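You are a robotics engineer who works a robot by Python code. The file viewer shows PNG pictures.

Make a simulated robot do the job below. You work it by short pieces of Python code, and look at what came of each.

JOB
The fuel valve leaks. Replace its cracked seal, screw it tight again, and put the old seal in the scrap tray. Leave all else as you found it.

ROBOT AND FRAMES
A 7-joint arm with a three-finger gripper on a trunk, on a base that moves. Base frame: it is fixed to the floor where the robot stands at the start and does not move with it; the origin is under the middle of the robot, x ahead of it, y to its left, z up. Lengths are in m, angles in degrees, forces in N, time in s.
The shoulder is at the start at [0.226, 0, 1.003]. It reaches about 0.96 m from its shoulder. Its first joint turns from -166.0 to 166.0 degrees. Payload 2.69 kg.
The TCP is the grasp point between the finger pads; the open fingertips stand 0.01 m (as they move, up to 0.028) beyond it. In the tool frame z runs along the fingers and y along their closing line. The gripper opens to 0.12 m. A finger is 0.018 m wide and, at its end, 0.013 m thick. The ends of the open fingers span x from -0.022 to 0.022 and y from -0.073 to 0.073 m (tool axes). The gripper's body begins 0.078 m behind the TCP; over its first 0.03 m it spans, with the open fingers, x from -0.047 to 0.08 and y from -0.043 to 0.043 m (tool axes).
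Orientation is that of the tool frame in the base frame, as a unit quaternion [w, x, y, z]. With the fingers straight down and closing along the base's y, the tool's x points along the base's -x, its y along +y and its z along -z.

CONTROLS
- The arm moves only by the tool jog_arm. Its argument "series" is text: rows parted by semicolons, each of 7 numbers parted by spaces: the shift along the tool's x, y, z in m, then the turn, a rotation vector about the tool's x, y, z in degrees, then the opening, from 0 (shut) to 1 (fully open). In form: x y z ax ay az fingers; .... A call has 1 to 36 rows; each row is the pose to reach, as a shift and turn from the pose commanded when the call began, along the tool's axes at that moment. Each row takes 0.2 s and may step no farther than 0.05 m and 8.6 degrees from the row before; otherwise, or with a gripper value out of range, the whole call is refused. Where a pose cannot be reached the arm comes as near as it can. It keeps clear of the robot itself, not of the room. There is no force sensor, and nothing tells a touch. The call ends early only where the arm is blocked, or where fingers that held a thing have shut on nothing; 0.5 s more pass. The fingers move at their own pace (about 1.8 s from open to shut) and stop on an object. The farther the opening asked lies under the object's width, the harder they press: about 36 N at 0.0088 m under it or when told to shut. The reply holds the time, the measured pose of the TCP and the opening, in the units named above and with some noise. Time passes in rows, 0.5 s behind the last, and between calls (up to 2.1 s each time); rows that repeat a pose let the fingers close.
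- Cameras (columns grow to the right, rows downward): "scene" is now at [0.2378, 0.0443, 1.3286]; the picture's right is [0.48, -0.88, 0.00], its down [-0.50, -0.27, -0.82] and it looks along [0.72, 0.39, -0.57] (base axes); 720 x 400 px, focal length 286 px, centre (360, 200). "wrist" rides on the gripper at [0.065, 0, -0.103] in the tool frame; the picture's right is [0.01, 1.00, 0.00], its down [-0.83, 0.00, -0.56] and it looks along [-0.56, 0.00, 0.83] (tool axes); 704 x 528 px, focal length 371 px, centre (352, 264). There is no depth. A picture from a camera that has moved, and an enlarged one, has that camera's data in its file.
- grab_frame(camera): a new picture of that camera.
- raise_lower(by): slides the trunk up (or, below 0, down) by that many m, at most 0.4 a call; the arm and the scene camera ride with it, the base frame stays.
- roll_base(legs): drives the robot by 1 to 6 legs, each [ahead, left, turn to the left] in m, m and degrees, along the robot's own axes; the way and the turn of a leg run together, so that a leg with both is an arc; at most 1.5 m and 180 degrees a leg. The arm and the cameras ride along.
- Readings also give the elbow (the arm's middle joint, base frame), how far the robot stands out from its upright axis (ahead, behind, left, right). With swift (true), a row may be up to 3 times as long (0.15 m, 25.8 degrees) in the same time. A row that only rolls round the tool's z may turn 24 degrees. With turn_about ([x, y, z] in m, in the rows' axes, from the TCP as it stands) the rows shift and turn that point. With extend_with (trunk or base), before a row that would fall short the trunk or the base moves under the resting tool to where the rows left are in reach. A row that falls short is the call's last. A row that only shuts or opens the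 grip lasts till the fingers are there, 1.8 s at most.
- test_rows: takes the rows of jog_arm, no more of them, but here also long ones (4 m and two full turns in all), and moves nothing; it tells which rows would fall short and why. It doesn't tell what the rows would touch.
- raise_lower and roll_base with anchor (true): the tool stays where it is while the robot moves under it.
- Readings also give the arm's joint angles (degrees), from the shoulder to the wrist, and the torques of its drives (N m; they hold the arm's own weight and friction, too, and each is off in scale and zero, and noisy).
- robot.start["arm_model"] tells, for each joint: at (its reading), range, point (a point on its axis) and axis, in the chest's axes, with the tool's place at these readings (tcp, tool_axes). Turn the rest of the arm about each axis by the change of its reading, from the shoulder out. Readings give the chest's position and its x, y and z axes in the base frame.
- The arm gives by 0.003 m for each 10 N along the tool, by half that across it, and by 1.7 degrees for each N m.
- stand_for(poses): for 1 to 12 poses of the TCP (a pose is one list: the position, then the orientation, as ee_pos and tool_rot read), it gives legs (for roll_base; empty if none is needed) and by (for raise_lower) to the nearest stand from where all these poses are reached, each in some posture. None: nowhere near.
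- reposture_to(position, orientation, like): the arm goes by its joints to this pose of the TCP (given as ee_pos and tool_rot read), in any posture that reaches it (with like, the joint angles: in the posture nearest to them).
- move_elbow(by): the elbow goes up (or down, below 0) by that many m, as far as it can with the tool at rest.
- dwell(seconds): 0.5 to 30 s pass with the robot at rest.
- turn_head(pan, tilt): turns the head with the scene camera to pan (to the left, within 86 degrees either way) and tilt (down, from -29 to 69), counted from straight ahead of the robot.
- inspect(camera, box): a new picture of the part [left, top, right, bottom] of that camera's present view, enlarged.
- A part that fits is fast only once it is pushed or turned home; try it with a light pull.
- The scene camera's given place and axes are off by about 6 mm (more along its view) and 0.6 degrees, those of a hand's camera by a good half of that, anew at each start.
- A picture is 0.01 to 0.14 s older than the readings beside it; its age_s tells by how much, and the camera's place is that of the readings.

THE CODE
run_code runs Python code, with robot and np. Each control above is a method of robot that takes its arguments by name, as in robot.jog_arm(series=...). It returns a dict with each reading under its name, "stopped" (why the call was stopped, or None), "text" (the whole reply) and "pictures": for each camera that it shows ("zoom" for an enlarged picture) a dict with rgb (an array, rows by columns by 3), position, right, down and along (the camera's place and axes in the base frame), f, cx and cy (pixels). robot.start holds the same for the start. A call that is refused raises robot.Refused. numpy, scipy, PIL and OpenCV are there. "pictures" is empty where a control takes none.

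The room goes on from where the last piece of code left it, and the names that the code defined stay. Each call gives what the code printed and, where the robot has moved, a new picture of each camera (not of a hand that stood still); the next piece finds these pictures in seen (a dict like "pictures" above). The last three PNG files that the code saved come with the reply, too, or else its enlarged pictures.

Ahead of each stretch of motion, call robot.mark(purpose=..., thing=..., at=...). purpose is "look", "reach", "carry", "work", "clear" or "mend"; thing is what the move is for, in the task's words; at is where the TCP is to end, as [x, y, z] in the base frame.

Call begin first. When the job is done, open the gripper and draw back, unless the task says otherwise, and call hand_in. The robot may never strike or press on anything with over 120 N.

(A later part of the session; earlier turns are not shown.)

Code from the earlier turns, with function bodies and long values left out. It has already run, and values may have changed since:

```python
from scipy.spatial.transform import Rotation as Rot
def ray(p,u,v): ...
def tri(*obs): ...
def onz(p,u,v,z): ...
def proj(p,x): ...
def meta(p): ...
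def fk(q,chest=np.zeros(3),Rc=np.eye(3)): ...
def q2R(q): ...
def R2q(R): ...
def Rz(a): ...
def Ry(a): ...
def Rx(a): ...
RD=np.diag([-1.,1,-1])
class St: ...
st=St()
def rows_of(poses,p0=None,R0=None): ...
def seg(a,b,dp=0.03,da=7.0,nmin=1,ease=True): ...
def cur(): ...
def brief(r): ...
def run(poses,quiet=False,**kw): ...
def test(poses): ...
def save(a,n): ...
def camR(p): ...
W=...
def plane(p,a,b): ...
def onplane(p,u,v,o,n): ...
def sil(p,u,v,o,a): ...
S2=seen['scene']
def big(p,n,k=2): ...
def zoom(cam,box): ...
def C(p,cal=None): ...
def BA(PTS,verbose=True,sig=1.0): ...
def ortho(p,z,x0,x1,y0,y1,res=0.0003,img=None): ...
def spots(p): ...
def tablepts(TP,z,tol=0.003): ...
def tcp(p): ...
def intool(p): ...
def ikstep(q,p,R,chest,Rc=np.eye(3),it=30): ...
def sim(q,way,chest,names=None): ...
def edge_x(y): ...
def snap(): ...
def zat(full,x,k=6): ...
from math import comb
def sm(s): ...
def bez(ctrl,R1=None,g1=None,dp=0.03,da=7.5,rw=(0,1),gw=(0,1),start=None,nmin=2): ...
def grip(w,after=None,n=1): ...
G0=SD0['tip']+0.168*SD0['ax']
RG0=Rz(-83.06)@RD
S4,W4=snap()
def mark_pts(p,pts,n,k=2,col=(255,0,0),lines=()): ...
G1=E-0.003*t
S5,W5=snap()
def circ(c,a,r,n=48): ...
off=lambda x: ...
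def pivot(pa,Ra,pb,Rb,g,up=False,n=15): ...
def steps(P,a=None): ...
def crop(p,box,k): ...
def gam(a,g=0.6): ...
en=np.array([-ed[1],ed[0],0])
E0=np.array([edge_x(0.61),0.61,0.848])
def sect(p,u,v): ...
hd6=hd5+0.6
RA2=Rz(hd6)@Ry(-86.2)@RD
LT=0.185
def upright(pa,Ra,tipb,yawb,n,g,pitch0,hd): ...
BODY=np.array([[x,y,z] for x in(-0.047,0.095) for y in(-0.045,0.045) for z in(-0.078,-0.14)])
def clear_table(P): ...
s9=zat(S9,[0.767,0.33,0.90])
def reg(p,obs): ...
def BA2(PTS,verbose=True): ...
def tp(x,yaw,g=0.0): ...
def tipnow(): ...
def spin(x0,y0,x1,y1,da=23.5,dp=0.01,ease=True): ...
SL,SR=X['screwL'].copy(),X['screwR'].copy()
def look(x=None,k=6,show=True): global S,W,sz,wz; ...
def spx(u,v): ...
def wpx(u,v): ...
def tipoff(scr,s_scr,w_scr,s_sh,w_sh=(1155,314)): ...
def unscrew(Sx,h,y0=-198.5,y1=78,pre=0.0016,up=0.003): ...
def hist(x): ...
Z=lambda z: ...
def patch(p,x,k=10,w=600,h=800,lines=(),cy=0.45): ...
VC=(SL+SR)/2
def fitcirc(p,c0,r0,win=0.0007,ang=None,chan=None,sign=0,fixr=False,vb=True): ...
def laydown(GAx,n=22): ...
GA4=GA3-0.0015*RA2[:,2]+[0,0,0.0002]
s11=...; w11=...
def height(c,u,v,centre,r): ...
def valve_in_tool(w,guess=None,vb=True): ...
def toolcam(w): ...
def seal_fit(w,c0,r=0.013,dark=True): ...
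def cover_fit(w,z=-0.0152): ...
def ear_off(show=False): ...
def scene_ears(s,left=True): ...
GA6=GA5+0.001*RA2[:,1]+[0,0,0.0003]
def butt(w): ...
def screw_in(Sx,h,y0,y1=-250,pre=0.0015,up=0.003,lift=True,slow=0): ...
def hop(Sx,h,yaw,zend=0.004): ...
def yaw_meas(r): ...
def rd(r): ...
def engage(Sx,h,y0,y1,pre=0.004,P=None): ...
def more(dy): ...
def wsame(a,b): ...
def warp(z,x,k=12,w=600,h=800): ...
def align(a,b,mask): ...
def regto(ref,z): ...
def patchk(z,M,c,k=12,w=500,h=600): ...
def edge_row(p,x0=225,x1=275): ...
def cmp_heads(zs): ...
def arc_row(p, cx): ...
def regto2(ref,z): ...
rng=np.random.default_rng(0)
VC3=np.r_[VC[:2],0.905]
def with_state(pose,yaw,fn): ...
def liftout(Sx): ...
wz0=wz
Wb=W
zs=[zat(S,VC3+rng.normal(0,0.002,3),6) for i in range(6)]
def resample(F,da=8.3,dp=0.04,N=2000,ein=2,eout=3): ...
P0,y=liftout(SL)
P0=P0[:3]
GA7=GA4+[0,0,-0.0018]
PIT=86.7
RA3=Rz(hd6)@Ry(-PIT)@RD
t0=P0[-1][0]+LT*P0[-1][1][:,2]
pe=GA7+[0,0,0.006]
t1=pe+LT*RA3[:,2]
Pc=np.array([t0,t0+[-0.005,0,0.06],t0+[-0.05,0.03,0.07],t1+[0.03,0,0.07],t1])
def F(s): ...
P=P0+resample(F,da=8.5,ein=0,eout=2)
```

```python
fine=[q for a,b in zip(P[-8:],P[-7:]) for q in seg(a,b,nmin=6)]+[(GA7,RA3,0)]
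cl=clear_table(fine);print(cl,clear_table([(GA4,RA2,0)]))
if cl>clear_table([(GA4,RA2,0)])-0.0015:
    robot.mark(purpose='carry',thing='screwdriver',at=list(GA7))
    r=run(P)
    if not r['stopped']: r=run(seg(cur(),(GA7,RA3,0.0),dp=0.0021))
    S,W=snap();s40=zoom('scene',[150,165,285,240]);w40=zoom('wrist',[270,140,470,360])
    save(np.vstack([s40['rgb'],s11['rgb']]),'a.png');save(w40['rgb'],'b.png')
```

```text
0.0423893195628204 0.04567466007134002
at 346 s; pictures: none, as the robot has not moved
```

```python
print(BODY,E0,en)
FT=np.array([[x,y,z] for x in (0.022,) for y in (0.016,0.030) for z in (0.0278,0.0)]+[[0.009,-0.016,0.0278],[0.009,-0.03,0.0278]])
def fclear(p,R):
    B=p+FT@R.T;return np.round(1000*((B-E0)@en),1),np.round(1000*(B[:,2]-0.849),1)
print(fclear(GA4,RA2));print(fclear(GA7,RA3))
for p,R,g in P[-3:]: print(fclear(p,R))
```

```text
[[-0.047 -0.045 -0.078]
 [-0.047 -0.045 -0.14 ]
 [-0.047  0.045 -0.078]
 [-0.047  0.045 -0.14 ]
 [ 0.095 -0.045 -0.078]
 [ 0.095 -0.045 -0.14 ]
 [ 0.095  0.045 -0.078]
 [ 0.095  0.045 -0.14 ]] [0.559 0.61  0.848] [-0.9918 -0.1279  0.    ]
(array([  7.6,  27.7,  17.2,  37.4, -15. , -24.7]), array([-7.2, -5.3, -7.2, -5.3,  5.8,  5.8]))
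(array([  7.5,  27.6,  17.1,  37.2, -15.1, -24.8]), array([-8.7, -7.1, -8.7, -7.1,  4.2,  4.2]))
(array([  0.6,  20.6,  10.3,  30.2, -22.8, -32.4]), array([31.8, 35.9, 31.8, 35.9, 44.6, 44.6]))
(array([  4.2,  24.3,  13.8,  33.9, -18.6, -28.2]), array([ 9.1, 11.2,  9.1, 11.2, 22. , 22. ]))
(array([  7.5,  27.6,  17.1,  37.2, -15.1, -24.8]), array([-2.7, -1.1, -2.7, -1.1, 10.2, 10.2]))
at 346 s; pictures: none, as the robot has not moved
```

```python
robot.mark(purpose='carry',thing='screwdriver',at=list(GA7))
r=run(P)
if not r['stopped']: r=run(seg(cur(),(GA7,RA3,0.0),dp=0.0021))
S,W=snap();s40=zoom('scene',[150,165,285,240]);w40=zoom('wrist',[270,140,470,360])
save(np.vstack([s40['rgb'],s11['rgb']]),'a.png');save(np.hstack([w40['rgb'],w11['rgb']]),'b.png')
```

```text
t 353.5 stopped None ee [0.5454, 0.589, 0.8711] rot [0.619, -0.314, 0.657, 0.296] grip 0.0321
 q [-42.6, 111.2, -124.2, 133.4, -163.7, 111.4, -45.6] tau [-1.65, 12.79, 5.71, -2.33, -1.44, 1.32, 0.03] elbow [0.6677, 0.3352, 1.1151] chest [0.3346, 0.0796, 1.0037] base [0.2062, 0.08, 0.1]
 err mm [-0.6279  0.4013  1.2663] deg [-0.0746  0.076   0.2357]
t 354.4 stopped None ee [0.546, 0.5906, 0.8654] rot [0.619, -0.314, 0.657, 0.296] grip 0.0321
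 q [-43.5, 111.2, -125.5, 133.0, -163.6, 111.4, -44.4] tau [-1.31, 12.79, 5.53, -2.71, -1.4, 1.4, 0.01] elbow [0.6652, 0.3375, 1.1141] chest [0.3345, 0.0797, 1.0036] base [0.2062, 0.08, 0.1]
 err mm [-0.0279  2.0013  1.5663] deg [-0.0746  0.076   0.2357]
at 354 s; pictures: scene, wrist, a.png, b.png
```

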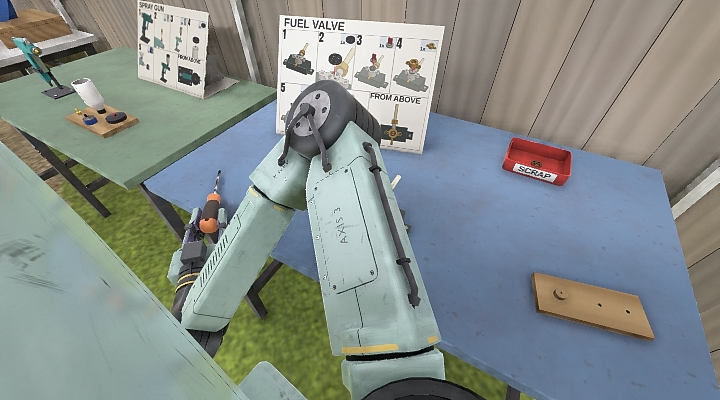

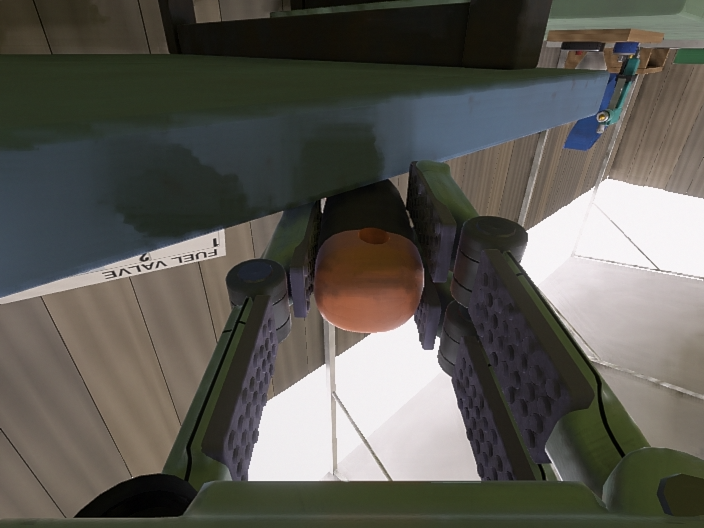

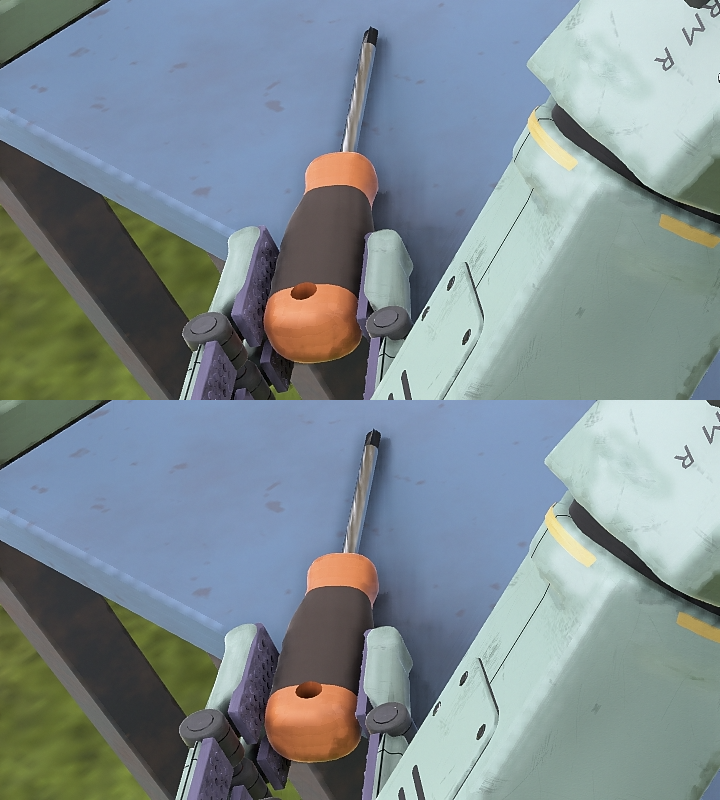

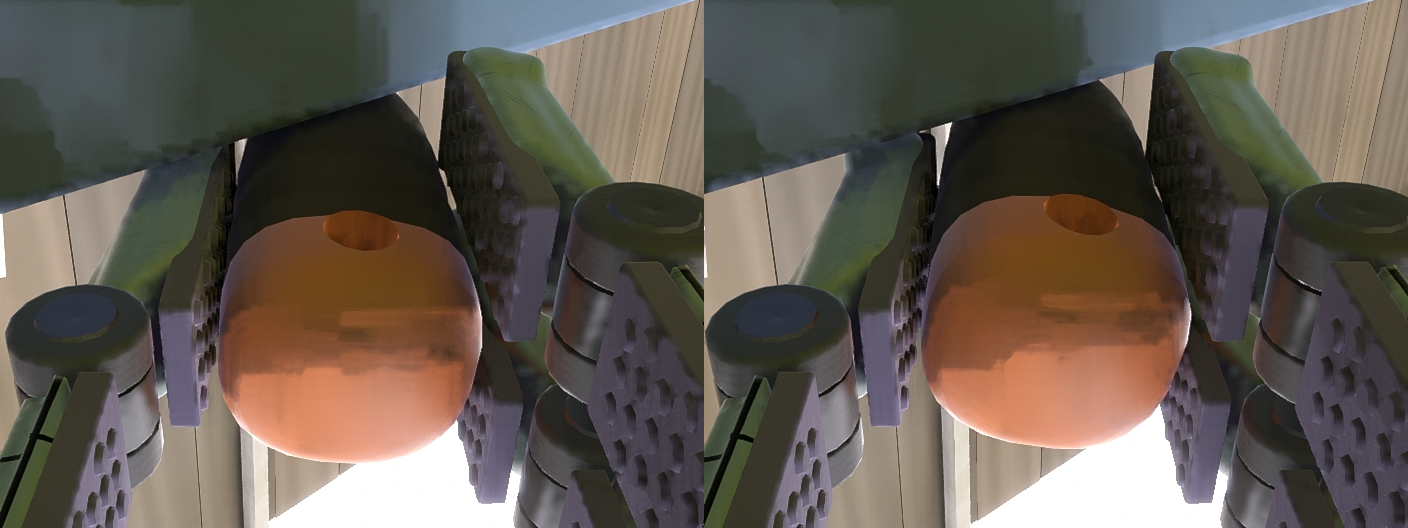

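```python
robot.mark(purpose='clear',thing='screwdriver',at=list(GA7+[0,0,-0.0004]))
r=run([(GA7+[0,0,-0.0004],RA3,0.0),(GA7+[0,0,-0.0004],RA3,0.05/0.12)])
S,W=snap();s41=zoom('scene',[150,165,285,240]);w41=zoom('wrist',[270,140,470,360])
save(np.vstack([s41['rgb'],s40['rgb']]),'a.png');save(np.hstack([w41['rgb'],w40['rgb']]),'b.png')
hv=np.array([np.cos(np.radians(hd6)),np.sin(np.radians(hd6)),0])
GT=GA7+0.017*hv;GT[2]=0.880;RT=Rz(hd6)@RD
Pp=pivot(GT,RT,st.p,RA3,0.05/0.12,up=True);print(steps(Pp))
FT2=np.array([[x,y,z] for x in (0.022,-0.022) for y in (0.025,0.038) for z in (0.0278,)]+[[0.009,-0.025,0.0278],[-0.009,-0.038,0.0278]])
for p,R,g in Pp:
    B=p+FT2@R.T;print(np.round(p,4),np.round(1000*((B-E0)@en)),np.round(1000*(B[:,2]-0.849)))
```

```text
t 355.2 stopped None ee [0.5466, 0.5892, 0.8644] rot [0.619, -0.313, 0.657, 0.295] grip 0.0502
 q [-43.6, 111.1, -125.6, 133.0, -163.7, 111.4, -44.4] tau [-2.03, 12.29, 5.41, -2.7, -1.33, 1.26, 0.07] elbow [0.662, 0.3386, 1.115] chest [0.3345, 0.0796, 1.0036] base [0.2062, 0.08, 0.1]
 err mm [0.5721 0.6013 0.9663] deg [-0.0788  0.0741  0.0895]
(np.float64(0.003046394633936957), np.float64(7.506293333333339))
[0.546  0.5886 0.8649] [ 15.  24.  11.  20. -21. -31.] [-9. -9. 35. 35.  4. 22.]
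[0.546  0.5886 0.8669] [ 16.  25.  10.  19. -20. -32.] [-9. -9. 34. 34.  4. 22.]
[0.546  0.5886 0.8693] [ 18.  27.   9.  18. -19. -32.] [-8. -8. 34. 34.  4. 21.]
[0.546  0.5886 0.8719] [ 20.  29.   8.  17. -18. -32.] [-8. -8. 33. 33.  4. 21.]
[0.546  0.5886 0.8746] [ 23.  32.   8.  16. -16. -31.] [-7. -7. 32. 32.  5. 20.]
[0.5466 0.5893 0.8772] [ 25.  34.   6.  15. -15. -31.] [-6. -6. 30. 30.  5. 19.]
[0.548  0.591  0.8793] [ 27.  36.   5.  14. -14. -32.] [-5. -5. 27. 27.  5. 18.]
[0.5494 0.5928 0.8809] [ 28.  37.   4.  13. -13. -32.] [-4. -4. 24. 24.  5. 16.]
[0.5508 0.5944 0.8819] [ 30.  39.   3.  12. -12. -32.] [-2. -2. 21. 21.  5. 14.]
[0.5521 0.5961 0.8823] [ 32.  41.   3.  12. -11. -32.] [-1. -1. 17. 17.  4. 12.]
[0.5533 0.5976 0.8822] [ 33.  42.   3.  12. -10. -31.] [-0. -0. 14. 14.  4. 10.]
[0.5545 0.599  0.8818] [ 34.  43.   3.  12.  -9. -31.] [ 1.  1. 10. 10.  4.  8.]
[0.5554 0.6002 0.8811] [ 35.  44.   4.  13.  -8. -30.] [2. 2. 7. 7. 3. 6.]
[0.5562 0.6011 0.8805] [ 36.  45.   4.  13.  -8. -30.] [3. 3. 5. 5. 3. 4.]
[0.5568 0.6018 0.88  ] [ 36.  45.   5.  14.  -7. -29.] [3. 3. 3. 3. 3. 3.]
at 355 s; pictures: scene, wrist, a.png, b.png
```

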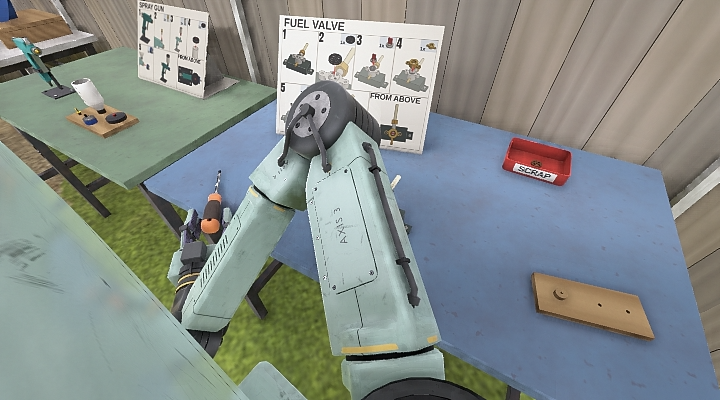

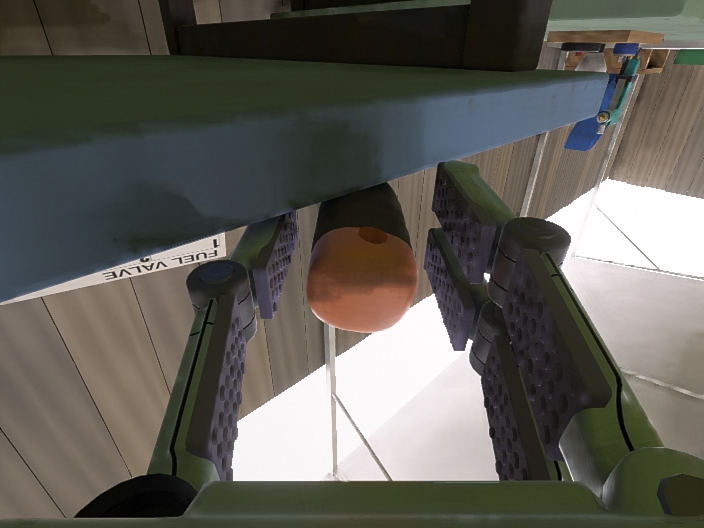

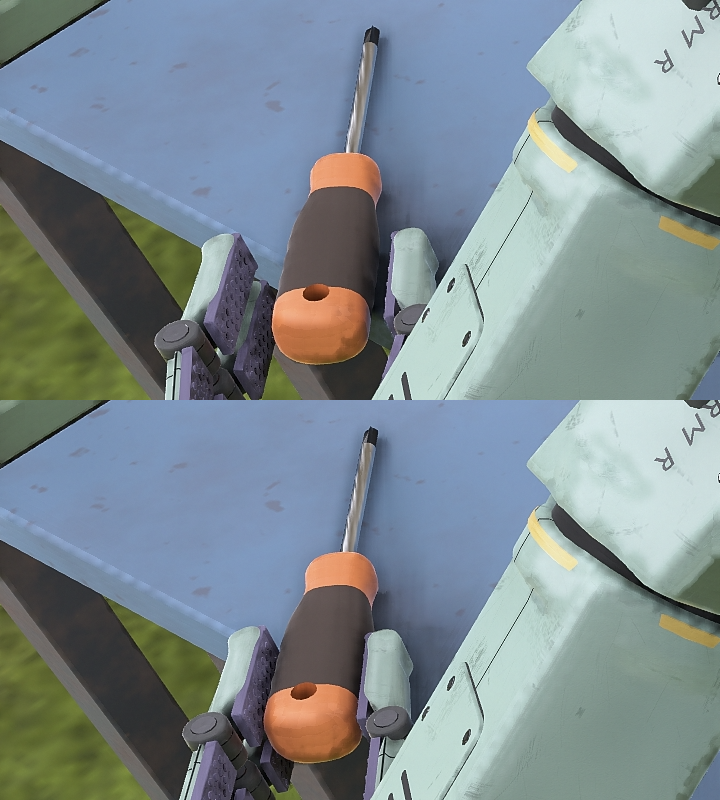

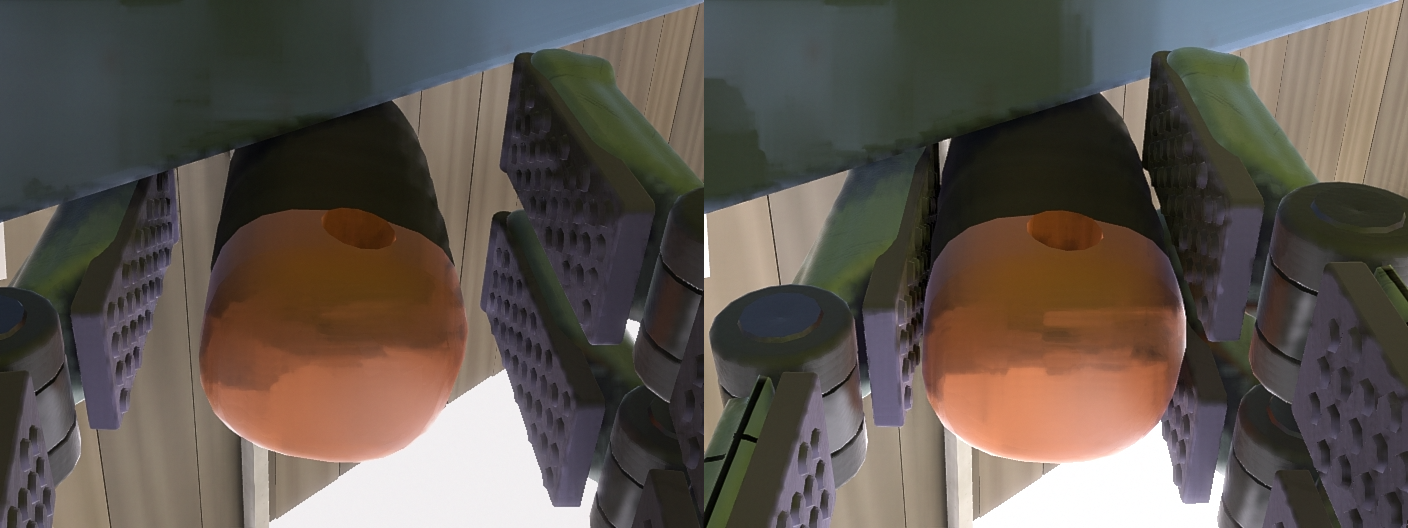

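```python
rv_=np.array([hv[1],-hv[0],0])
GT=GA7+0.0175*hv+0.0015*rv_;GT[2]=0.880
Pp=pivot(GT,RT,st.p,RA3,0.05/0.12,up=True)
t=test(Pp)
if 'every row is in reach' in t['text']:
    robot.mark(purpose='reach',thing='screwdriver',at=list(GT))
    r=run(Pp+[(GT,RT,0.0)])
    S,W=snap();s42=zoom('scene',[150,155,285,240]);w42=zoom('wrist',[220,150,500,528])
    save(s42['rgb'],'a.png');save(np.hstack([W['rgb'],W4['rgb'],W5['rgb']]),'b.png')
```

```text
every row is in reach
t 359.5 stopped None ee [0.5585, 0.6014, 0.8814] rot [0.0, -0.43, 0.903, 0.001] grip 0.0331
 q [-29.1, 102.0, -84.9, 92.9, -77.8, 94.4, -107.9] tau [-1.77, 13.95, 7.75, -2.99, 0.18, 0.11, -0.04] elbow [0.7243, 0.2824, 1.0827] chest [0.3342, 0.0792, 1.0043] base [0.2062, 0.08, 0.1]
 err mm [0.2634 0.1739 1.4   ] deg [0.1035 0.0492 0.0618]
at 360 s; pictures: scene, wrist, a.png
```

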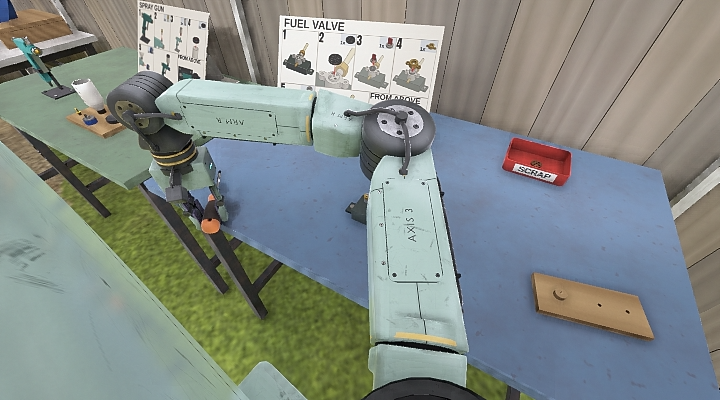

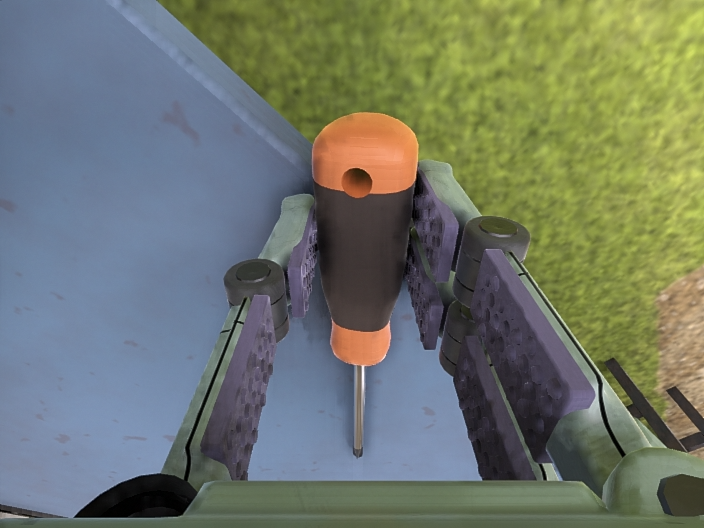

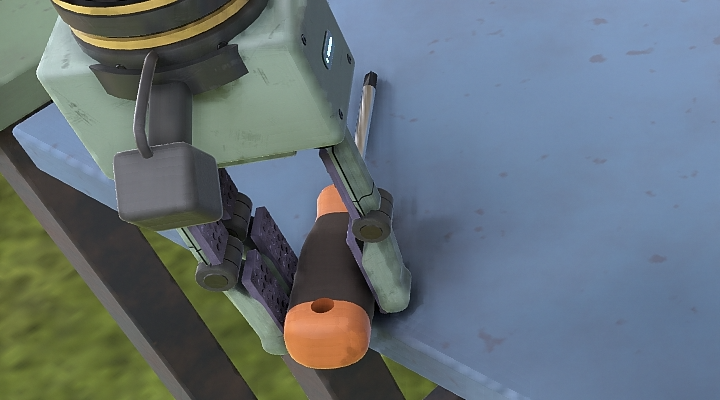

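```python
GE=G0+[0,0,-0.0004]
P=bez([GT+[0,0,0.13],G0+[-0.05,0.10,0.18],G0+[0,0,0.15],GE+[0,0,0.004]],R1=RG0,rw=(0.08,0.8),da=8.2,dp=0.03)
P+=seg(P[-1],(GE,RG0,0.0),dp=0.0021)
ok=True
fine=[q for a,b in zip([cur()]+P,P) for q in seg(a,b,nmin=4)]
mc=1
for p,R,g in fine:
    pts=p+np.array([[-x,0,0.015+0.012*x/0.168] for x in np.linspace(-0.04,0.168,30)])@R.T
    d=np.linalg.norm(pts[:,:2]-VC[:2],axis=1)
    mc=min(mc,np.maximum(d-0.04,pts[:,2]-0.947).min())
print(len(P),steps(P),'clear',mc)
for p,R,g in P[::2]: print(np.round(p,3),np.round(p+R@[-0.168,0,0.027],3))
t=test(P)
if mc>0.015 and 'every row is in reach' in t['text']:
    robot.mark(purpose='carry',thing='screwdriver',at=list(GE))
    r=run(P)
    S,W=snap();s43=zoom('scene',[290,190,500,330]);save(s43['rgb'],'a.png')
```

```text
33 (np.float64(0.018532617904271558), np.float64(7.94825911666565)) clear 0.030892727729748826
[0.558 0.601 0.887] [0.664 0.731 0.86 ]
[0.559 0.599 0.905] [0.665 0.729 0.878]
[0.562 0.592 0.928] [0.677 0.715 0.901]
[0.568 0.58  0.952] [0.705 0.677 0.925]
[0.577 0.56  0.975] [0.732 0.624 0.948]
[0.588 0.535 0.995] [0.755 0.557 0.968]
[0.602 0.504 1.009] [0.769 0.482 0.982]
[0.617 0.471 1.017] [0.772 0.405 0.99 ]
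[0.632 0.439 1.017] [0.763 0.333 0.99 ]
[0.646 0.41  1.009] [0.743 0.273 0.982]
[0.658 0.386 0.994] [0.716 0.228 0.967]
[0.666 0.367 0.973] [0.687 0.201 0.946]
[0.672 0.356 0.949] [0.692 0.189 0.922]
[0.675 0.349 0.924] [0.696 0.182 0.897]
[0.677 0.346 0.901] [0.697 0.179 0.874]
[0.677 0.346 0.884] [0.697 0.179 0.857]
[0.677 0.346 0.88 ] [0.697 0.179 0.853]
every row is in reach
t 366.4 stopped None ee [0.6768, 0.3458, 0.882] rot [0.001, 0.664, 0.748, 0.002] grip 0.0331
 q [19.8, 106.2, -78.0, 128.4, -70.1, 89.0, 13.4] tau [-1.75, 9.76, 5.58, -4.85, -0.08, 0.1, 0.05] elbow [0.7707, -0.0027, 1.1093] chest [0.3341, 0.0792, 1.0039] base [0.2062, 0.08, 0.1]
 err mm [-0.2162  0.1999  2.4   ] deg [ 0.0956 -0.2377 -0.131 ]
at 366 s; pictures: scene, wrist, a.png
```

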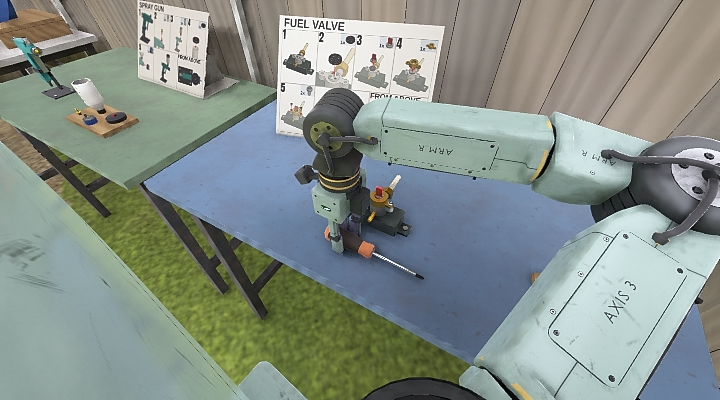

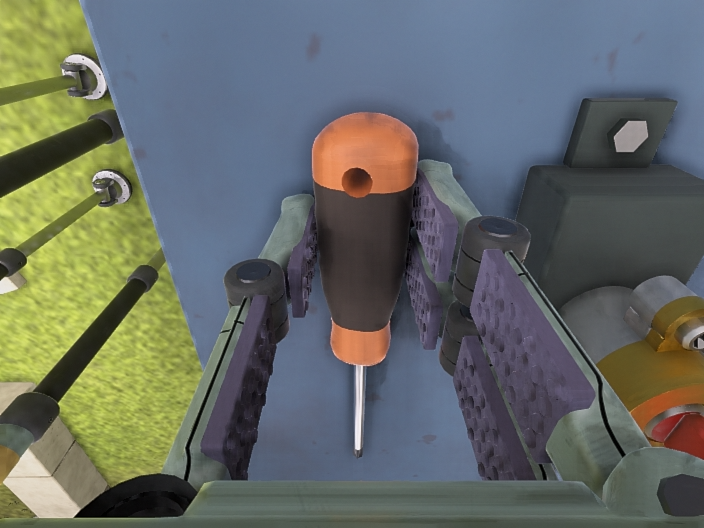

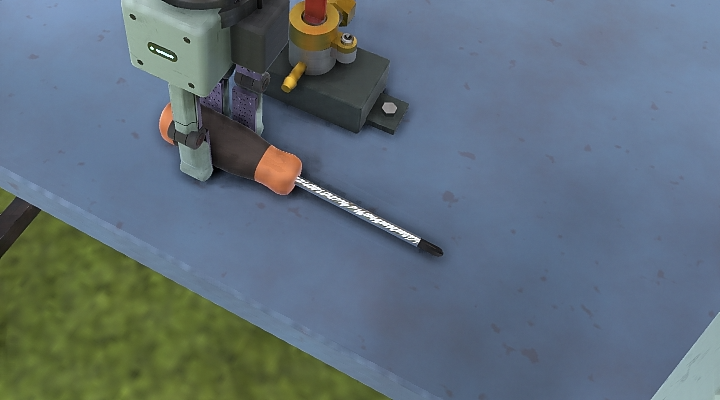

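```python
g=0.048/0.12
P=[(GE,RG0,g)]
END=np.array([0.64,0.37,1.09])
P+=bez([GE+[0,0,0.09],GE+[0,0,0.16],END],g1=0.7,gw=(0.55,1),start=P[0],dp=0.03)
robot.mark(purpose='clear',thing='screwdriver',at=list(END))
r=run(P)
S,W=snap()
sv=zat(S,VC3,6);stt=zoom('scene',[477,128,597,195]);sd=zoom('scene',[290,165,470,300])
save(np.vstack([np.hstack([sv['rgb'],stt['rgb']]),np.hstack([sd['rgb'],s9['rgb']])]),'a.png')
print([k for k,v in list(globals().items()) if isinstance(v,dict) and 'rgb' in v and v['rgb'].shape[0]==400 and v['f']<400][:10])
save(np.vstack([S['rgb'],S2['rgb']]),'b.png')
```

```text
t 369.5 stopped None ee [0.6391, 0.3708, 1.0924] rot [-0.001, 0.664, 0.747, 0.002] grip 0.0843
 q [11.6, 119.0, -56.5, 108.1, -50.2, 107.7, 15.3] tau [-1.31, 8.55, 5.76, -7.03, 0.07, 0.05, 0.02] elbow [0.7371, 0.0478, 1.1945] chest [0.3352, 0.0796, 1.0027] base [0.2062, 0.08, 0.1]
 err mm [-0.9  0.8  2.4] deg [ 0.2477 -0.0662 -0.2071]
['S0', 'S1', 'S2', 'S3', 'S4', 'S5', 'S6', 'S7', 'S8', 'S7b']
at 370 s; pictures: scene, wrist, a.png, b.png
```

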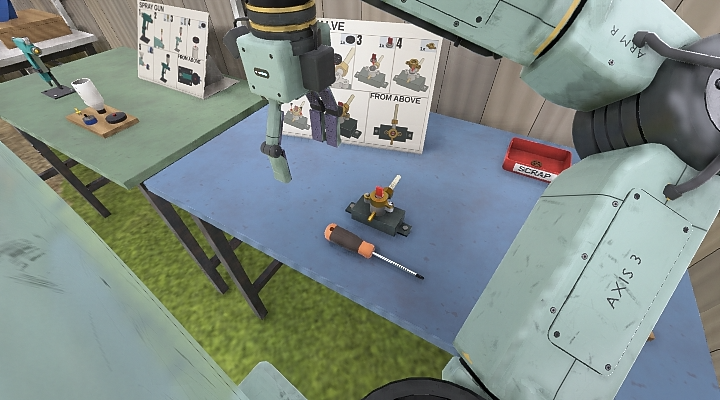

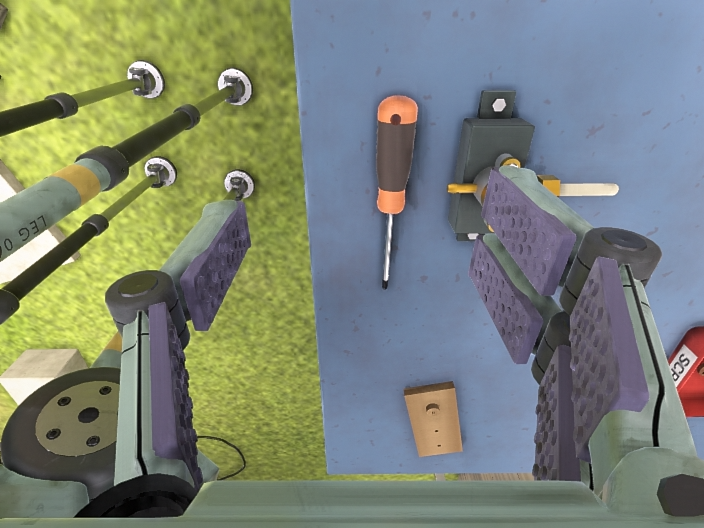

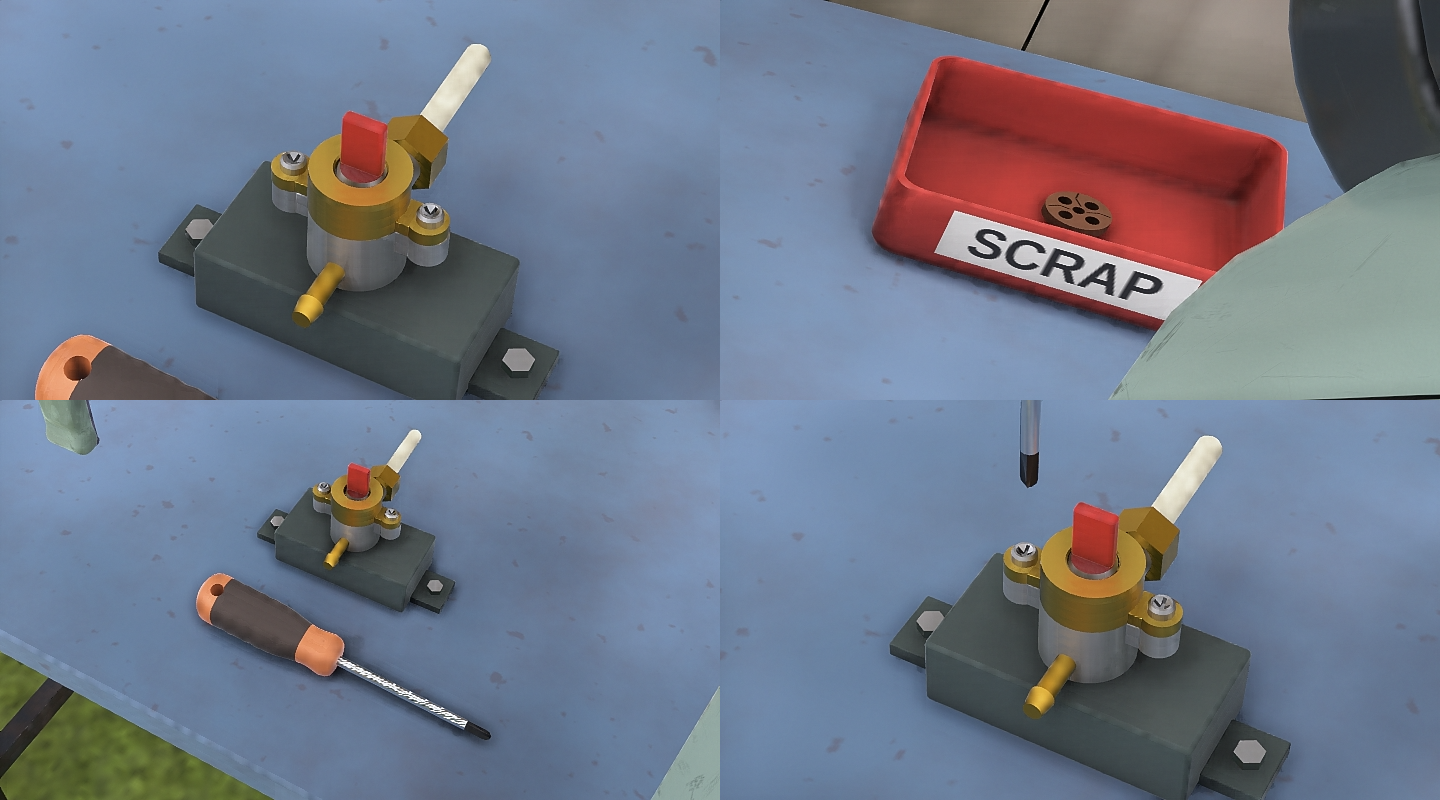

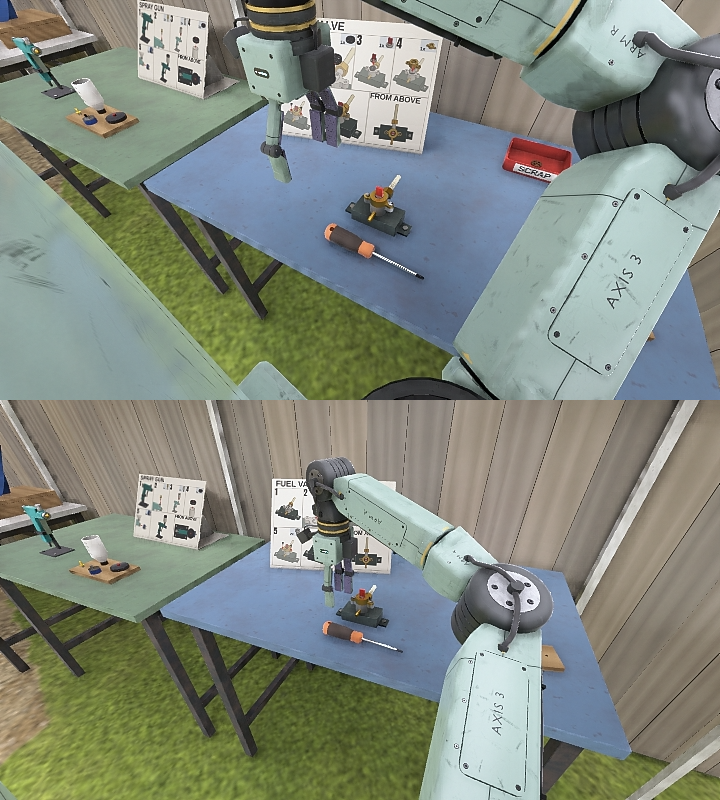

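```python
print('tip now',onz(C(sd),490,337,0.852),'was (0.697,0.179)')
print('handle px of old grasp',proj(C(sd),[0.677,0.3456,0.865]))
zs=[zat(S,VC3+rng.normal(0,0.002,3),6) for i in range(4)]
for z in zs:
    M,cc=regto2(s9,z);print(round(cc,4),round(arc_row(patchk(z,M,(304,150)),245),1),round(arc_row(patchk(z,M,(441.5,203)),245),1))
cmp_heads(zs)
```

```text
tip now [0.6988 0.1815 0.852 ] was (0.697,0.179)
handle px of old grasp [252.3932 215.8867]
0.9931 369.9 372.3
0.9942 368.0 375.3
0.9951 368.8 374.2
0.9934 370.5 374.8
old 370.3 new [np.float64(373.4), np.float64(368.1), np.float64(369.2), np.float64(375.7)]
old 377.9 new [np.float64(376.9), np.float64(377.5), np.float64(378.6), np.float64(376.6)]
at 370 s; pictures: b.png
```

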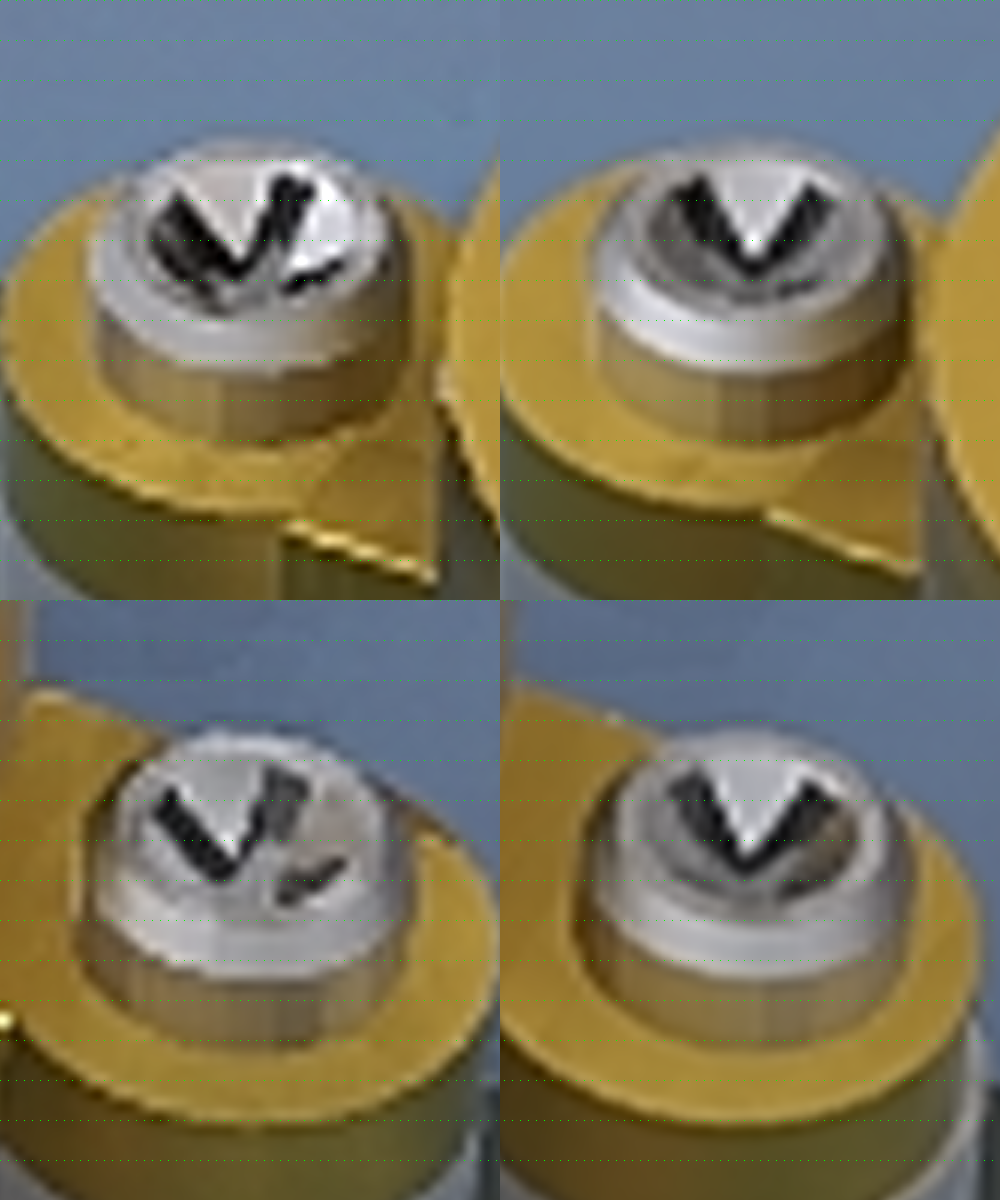

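Request:
hand_in()

```text
Handed in.
```

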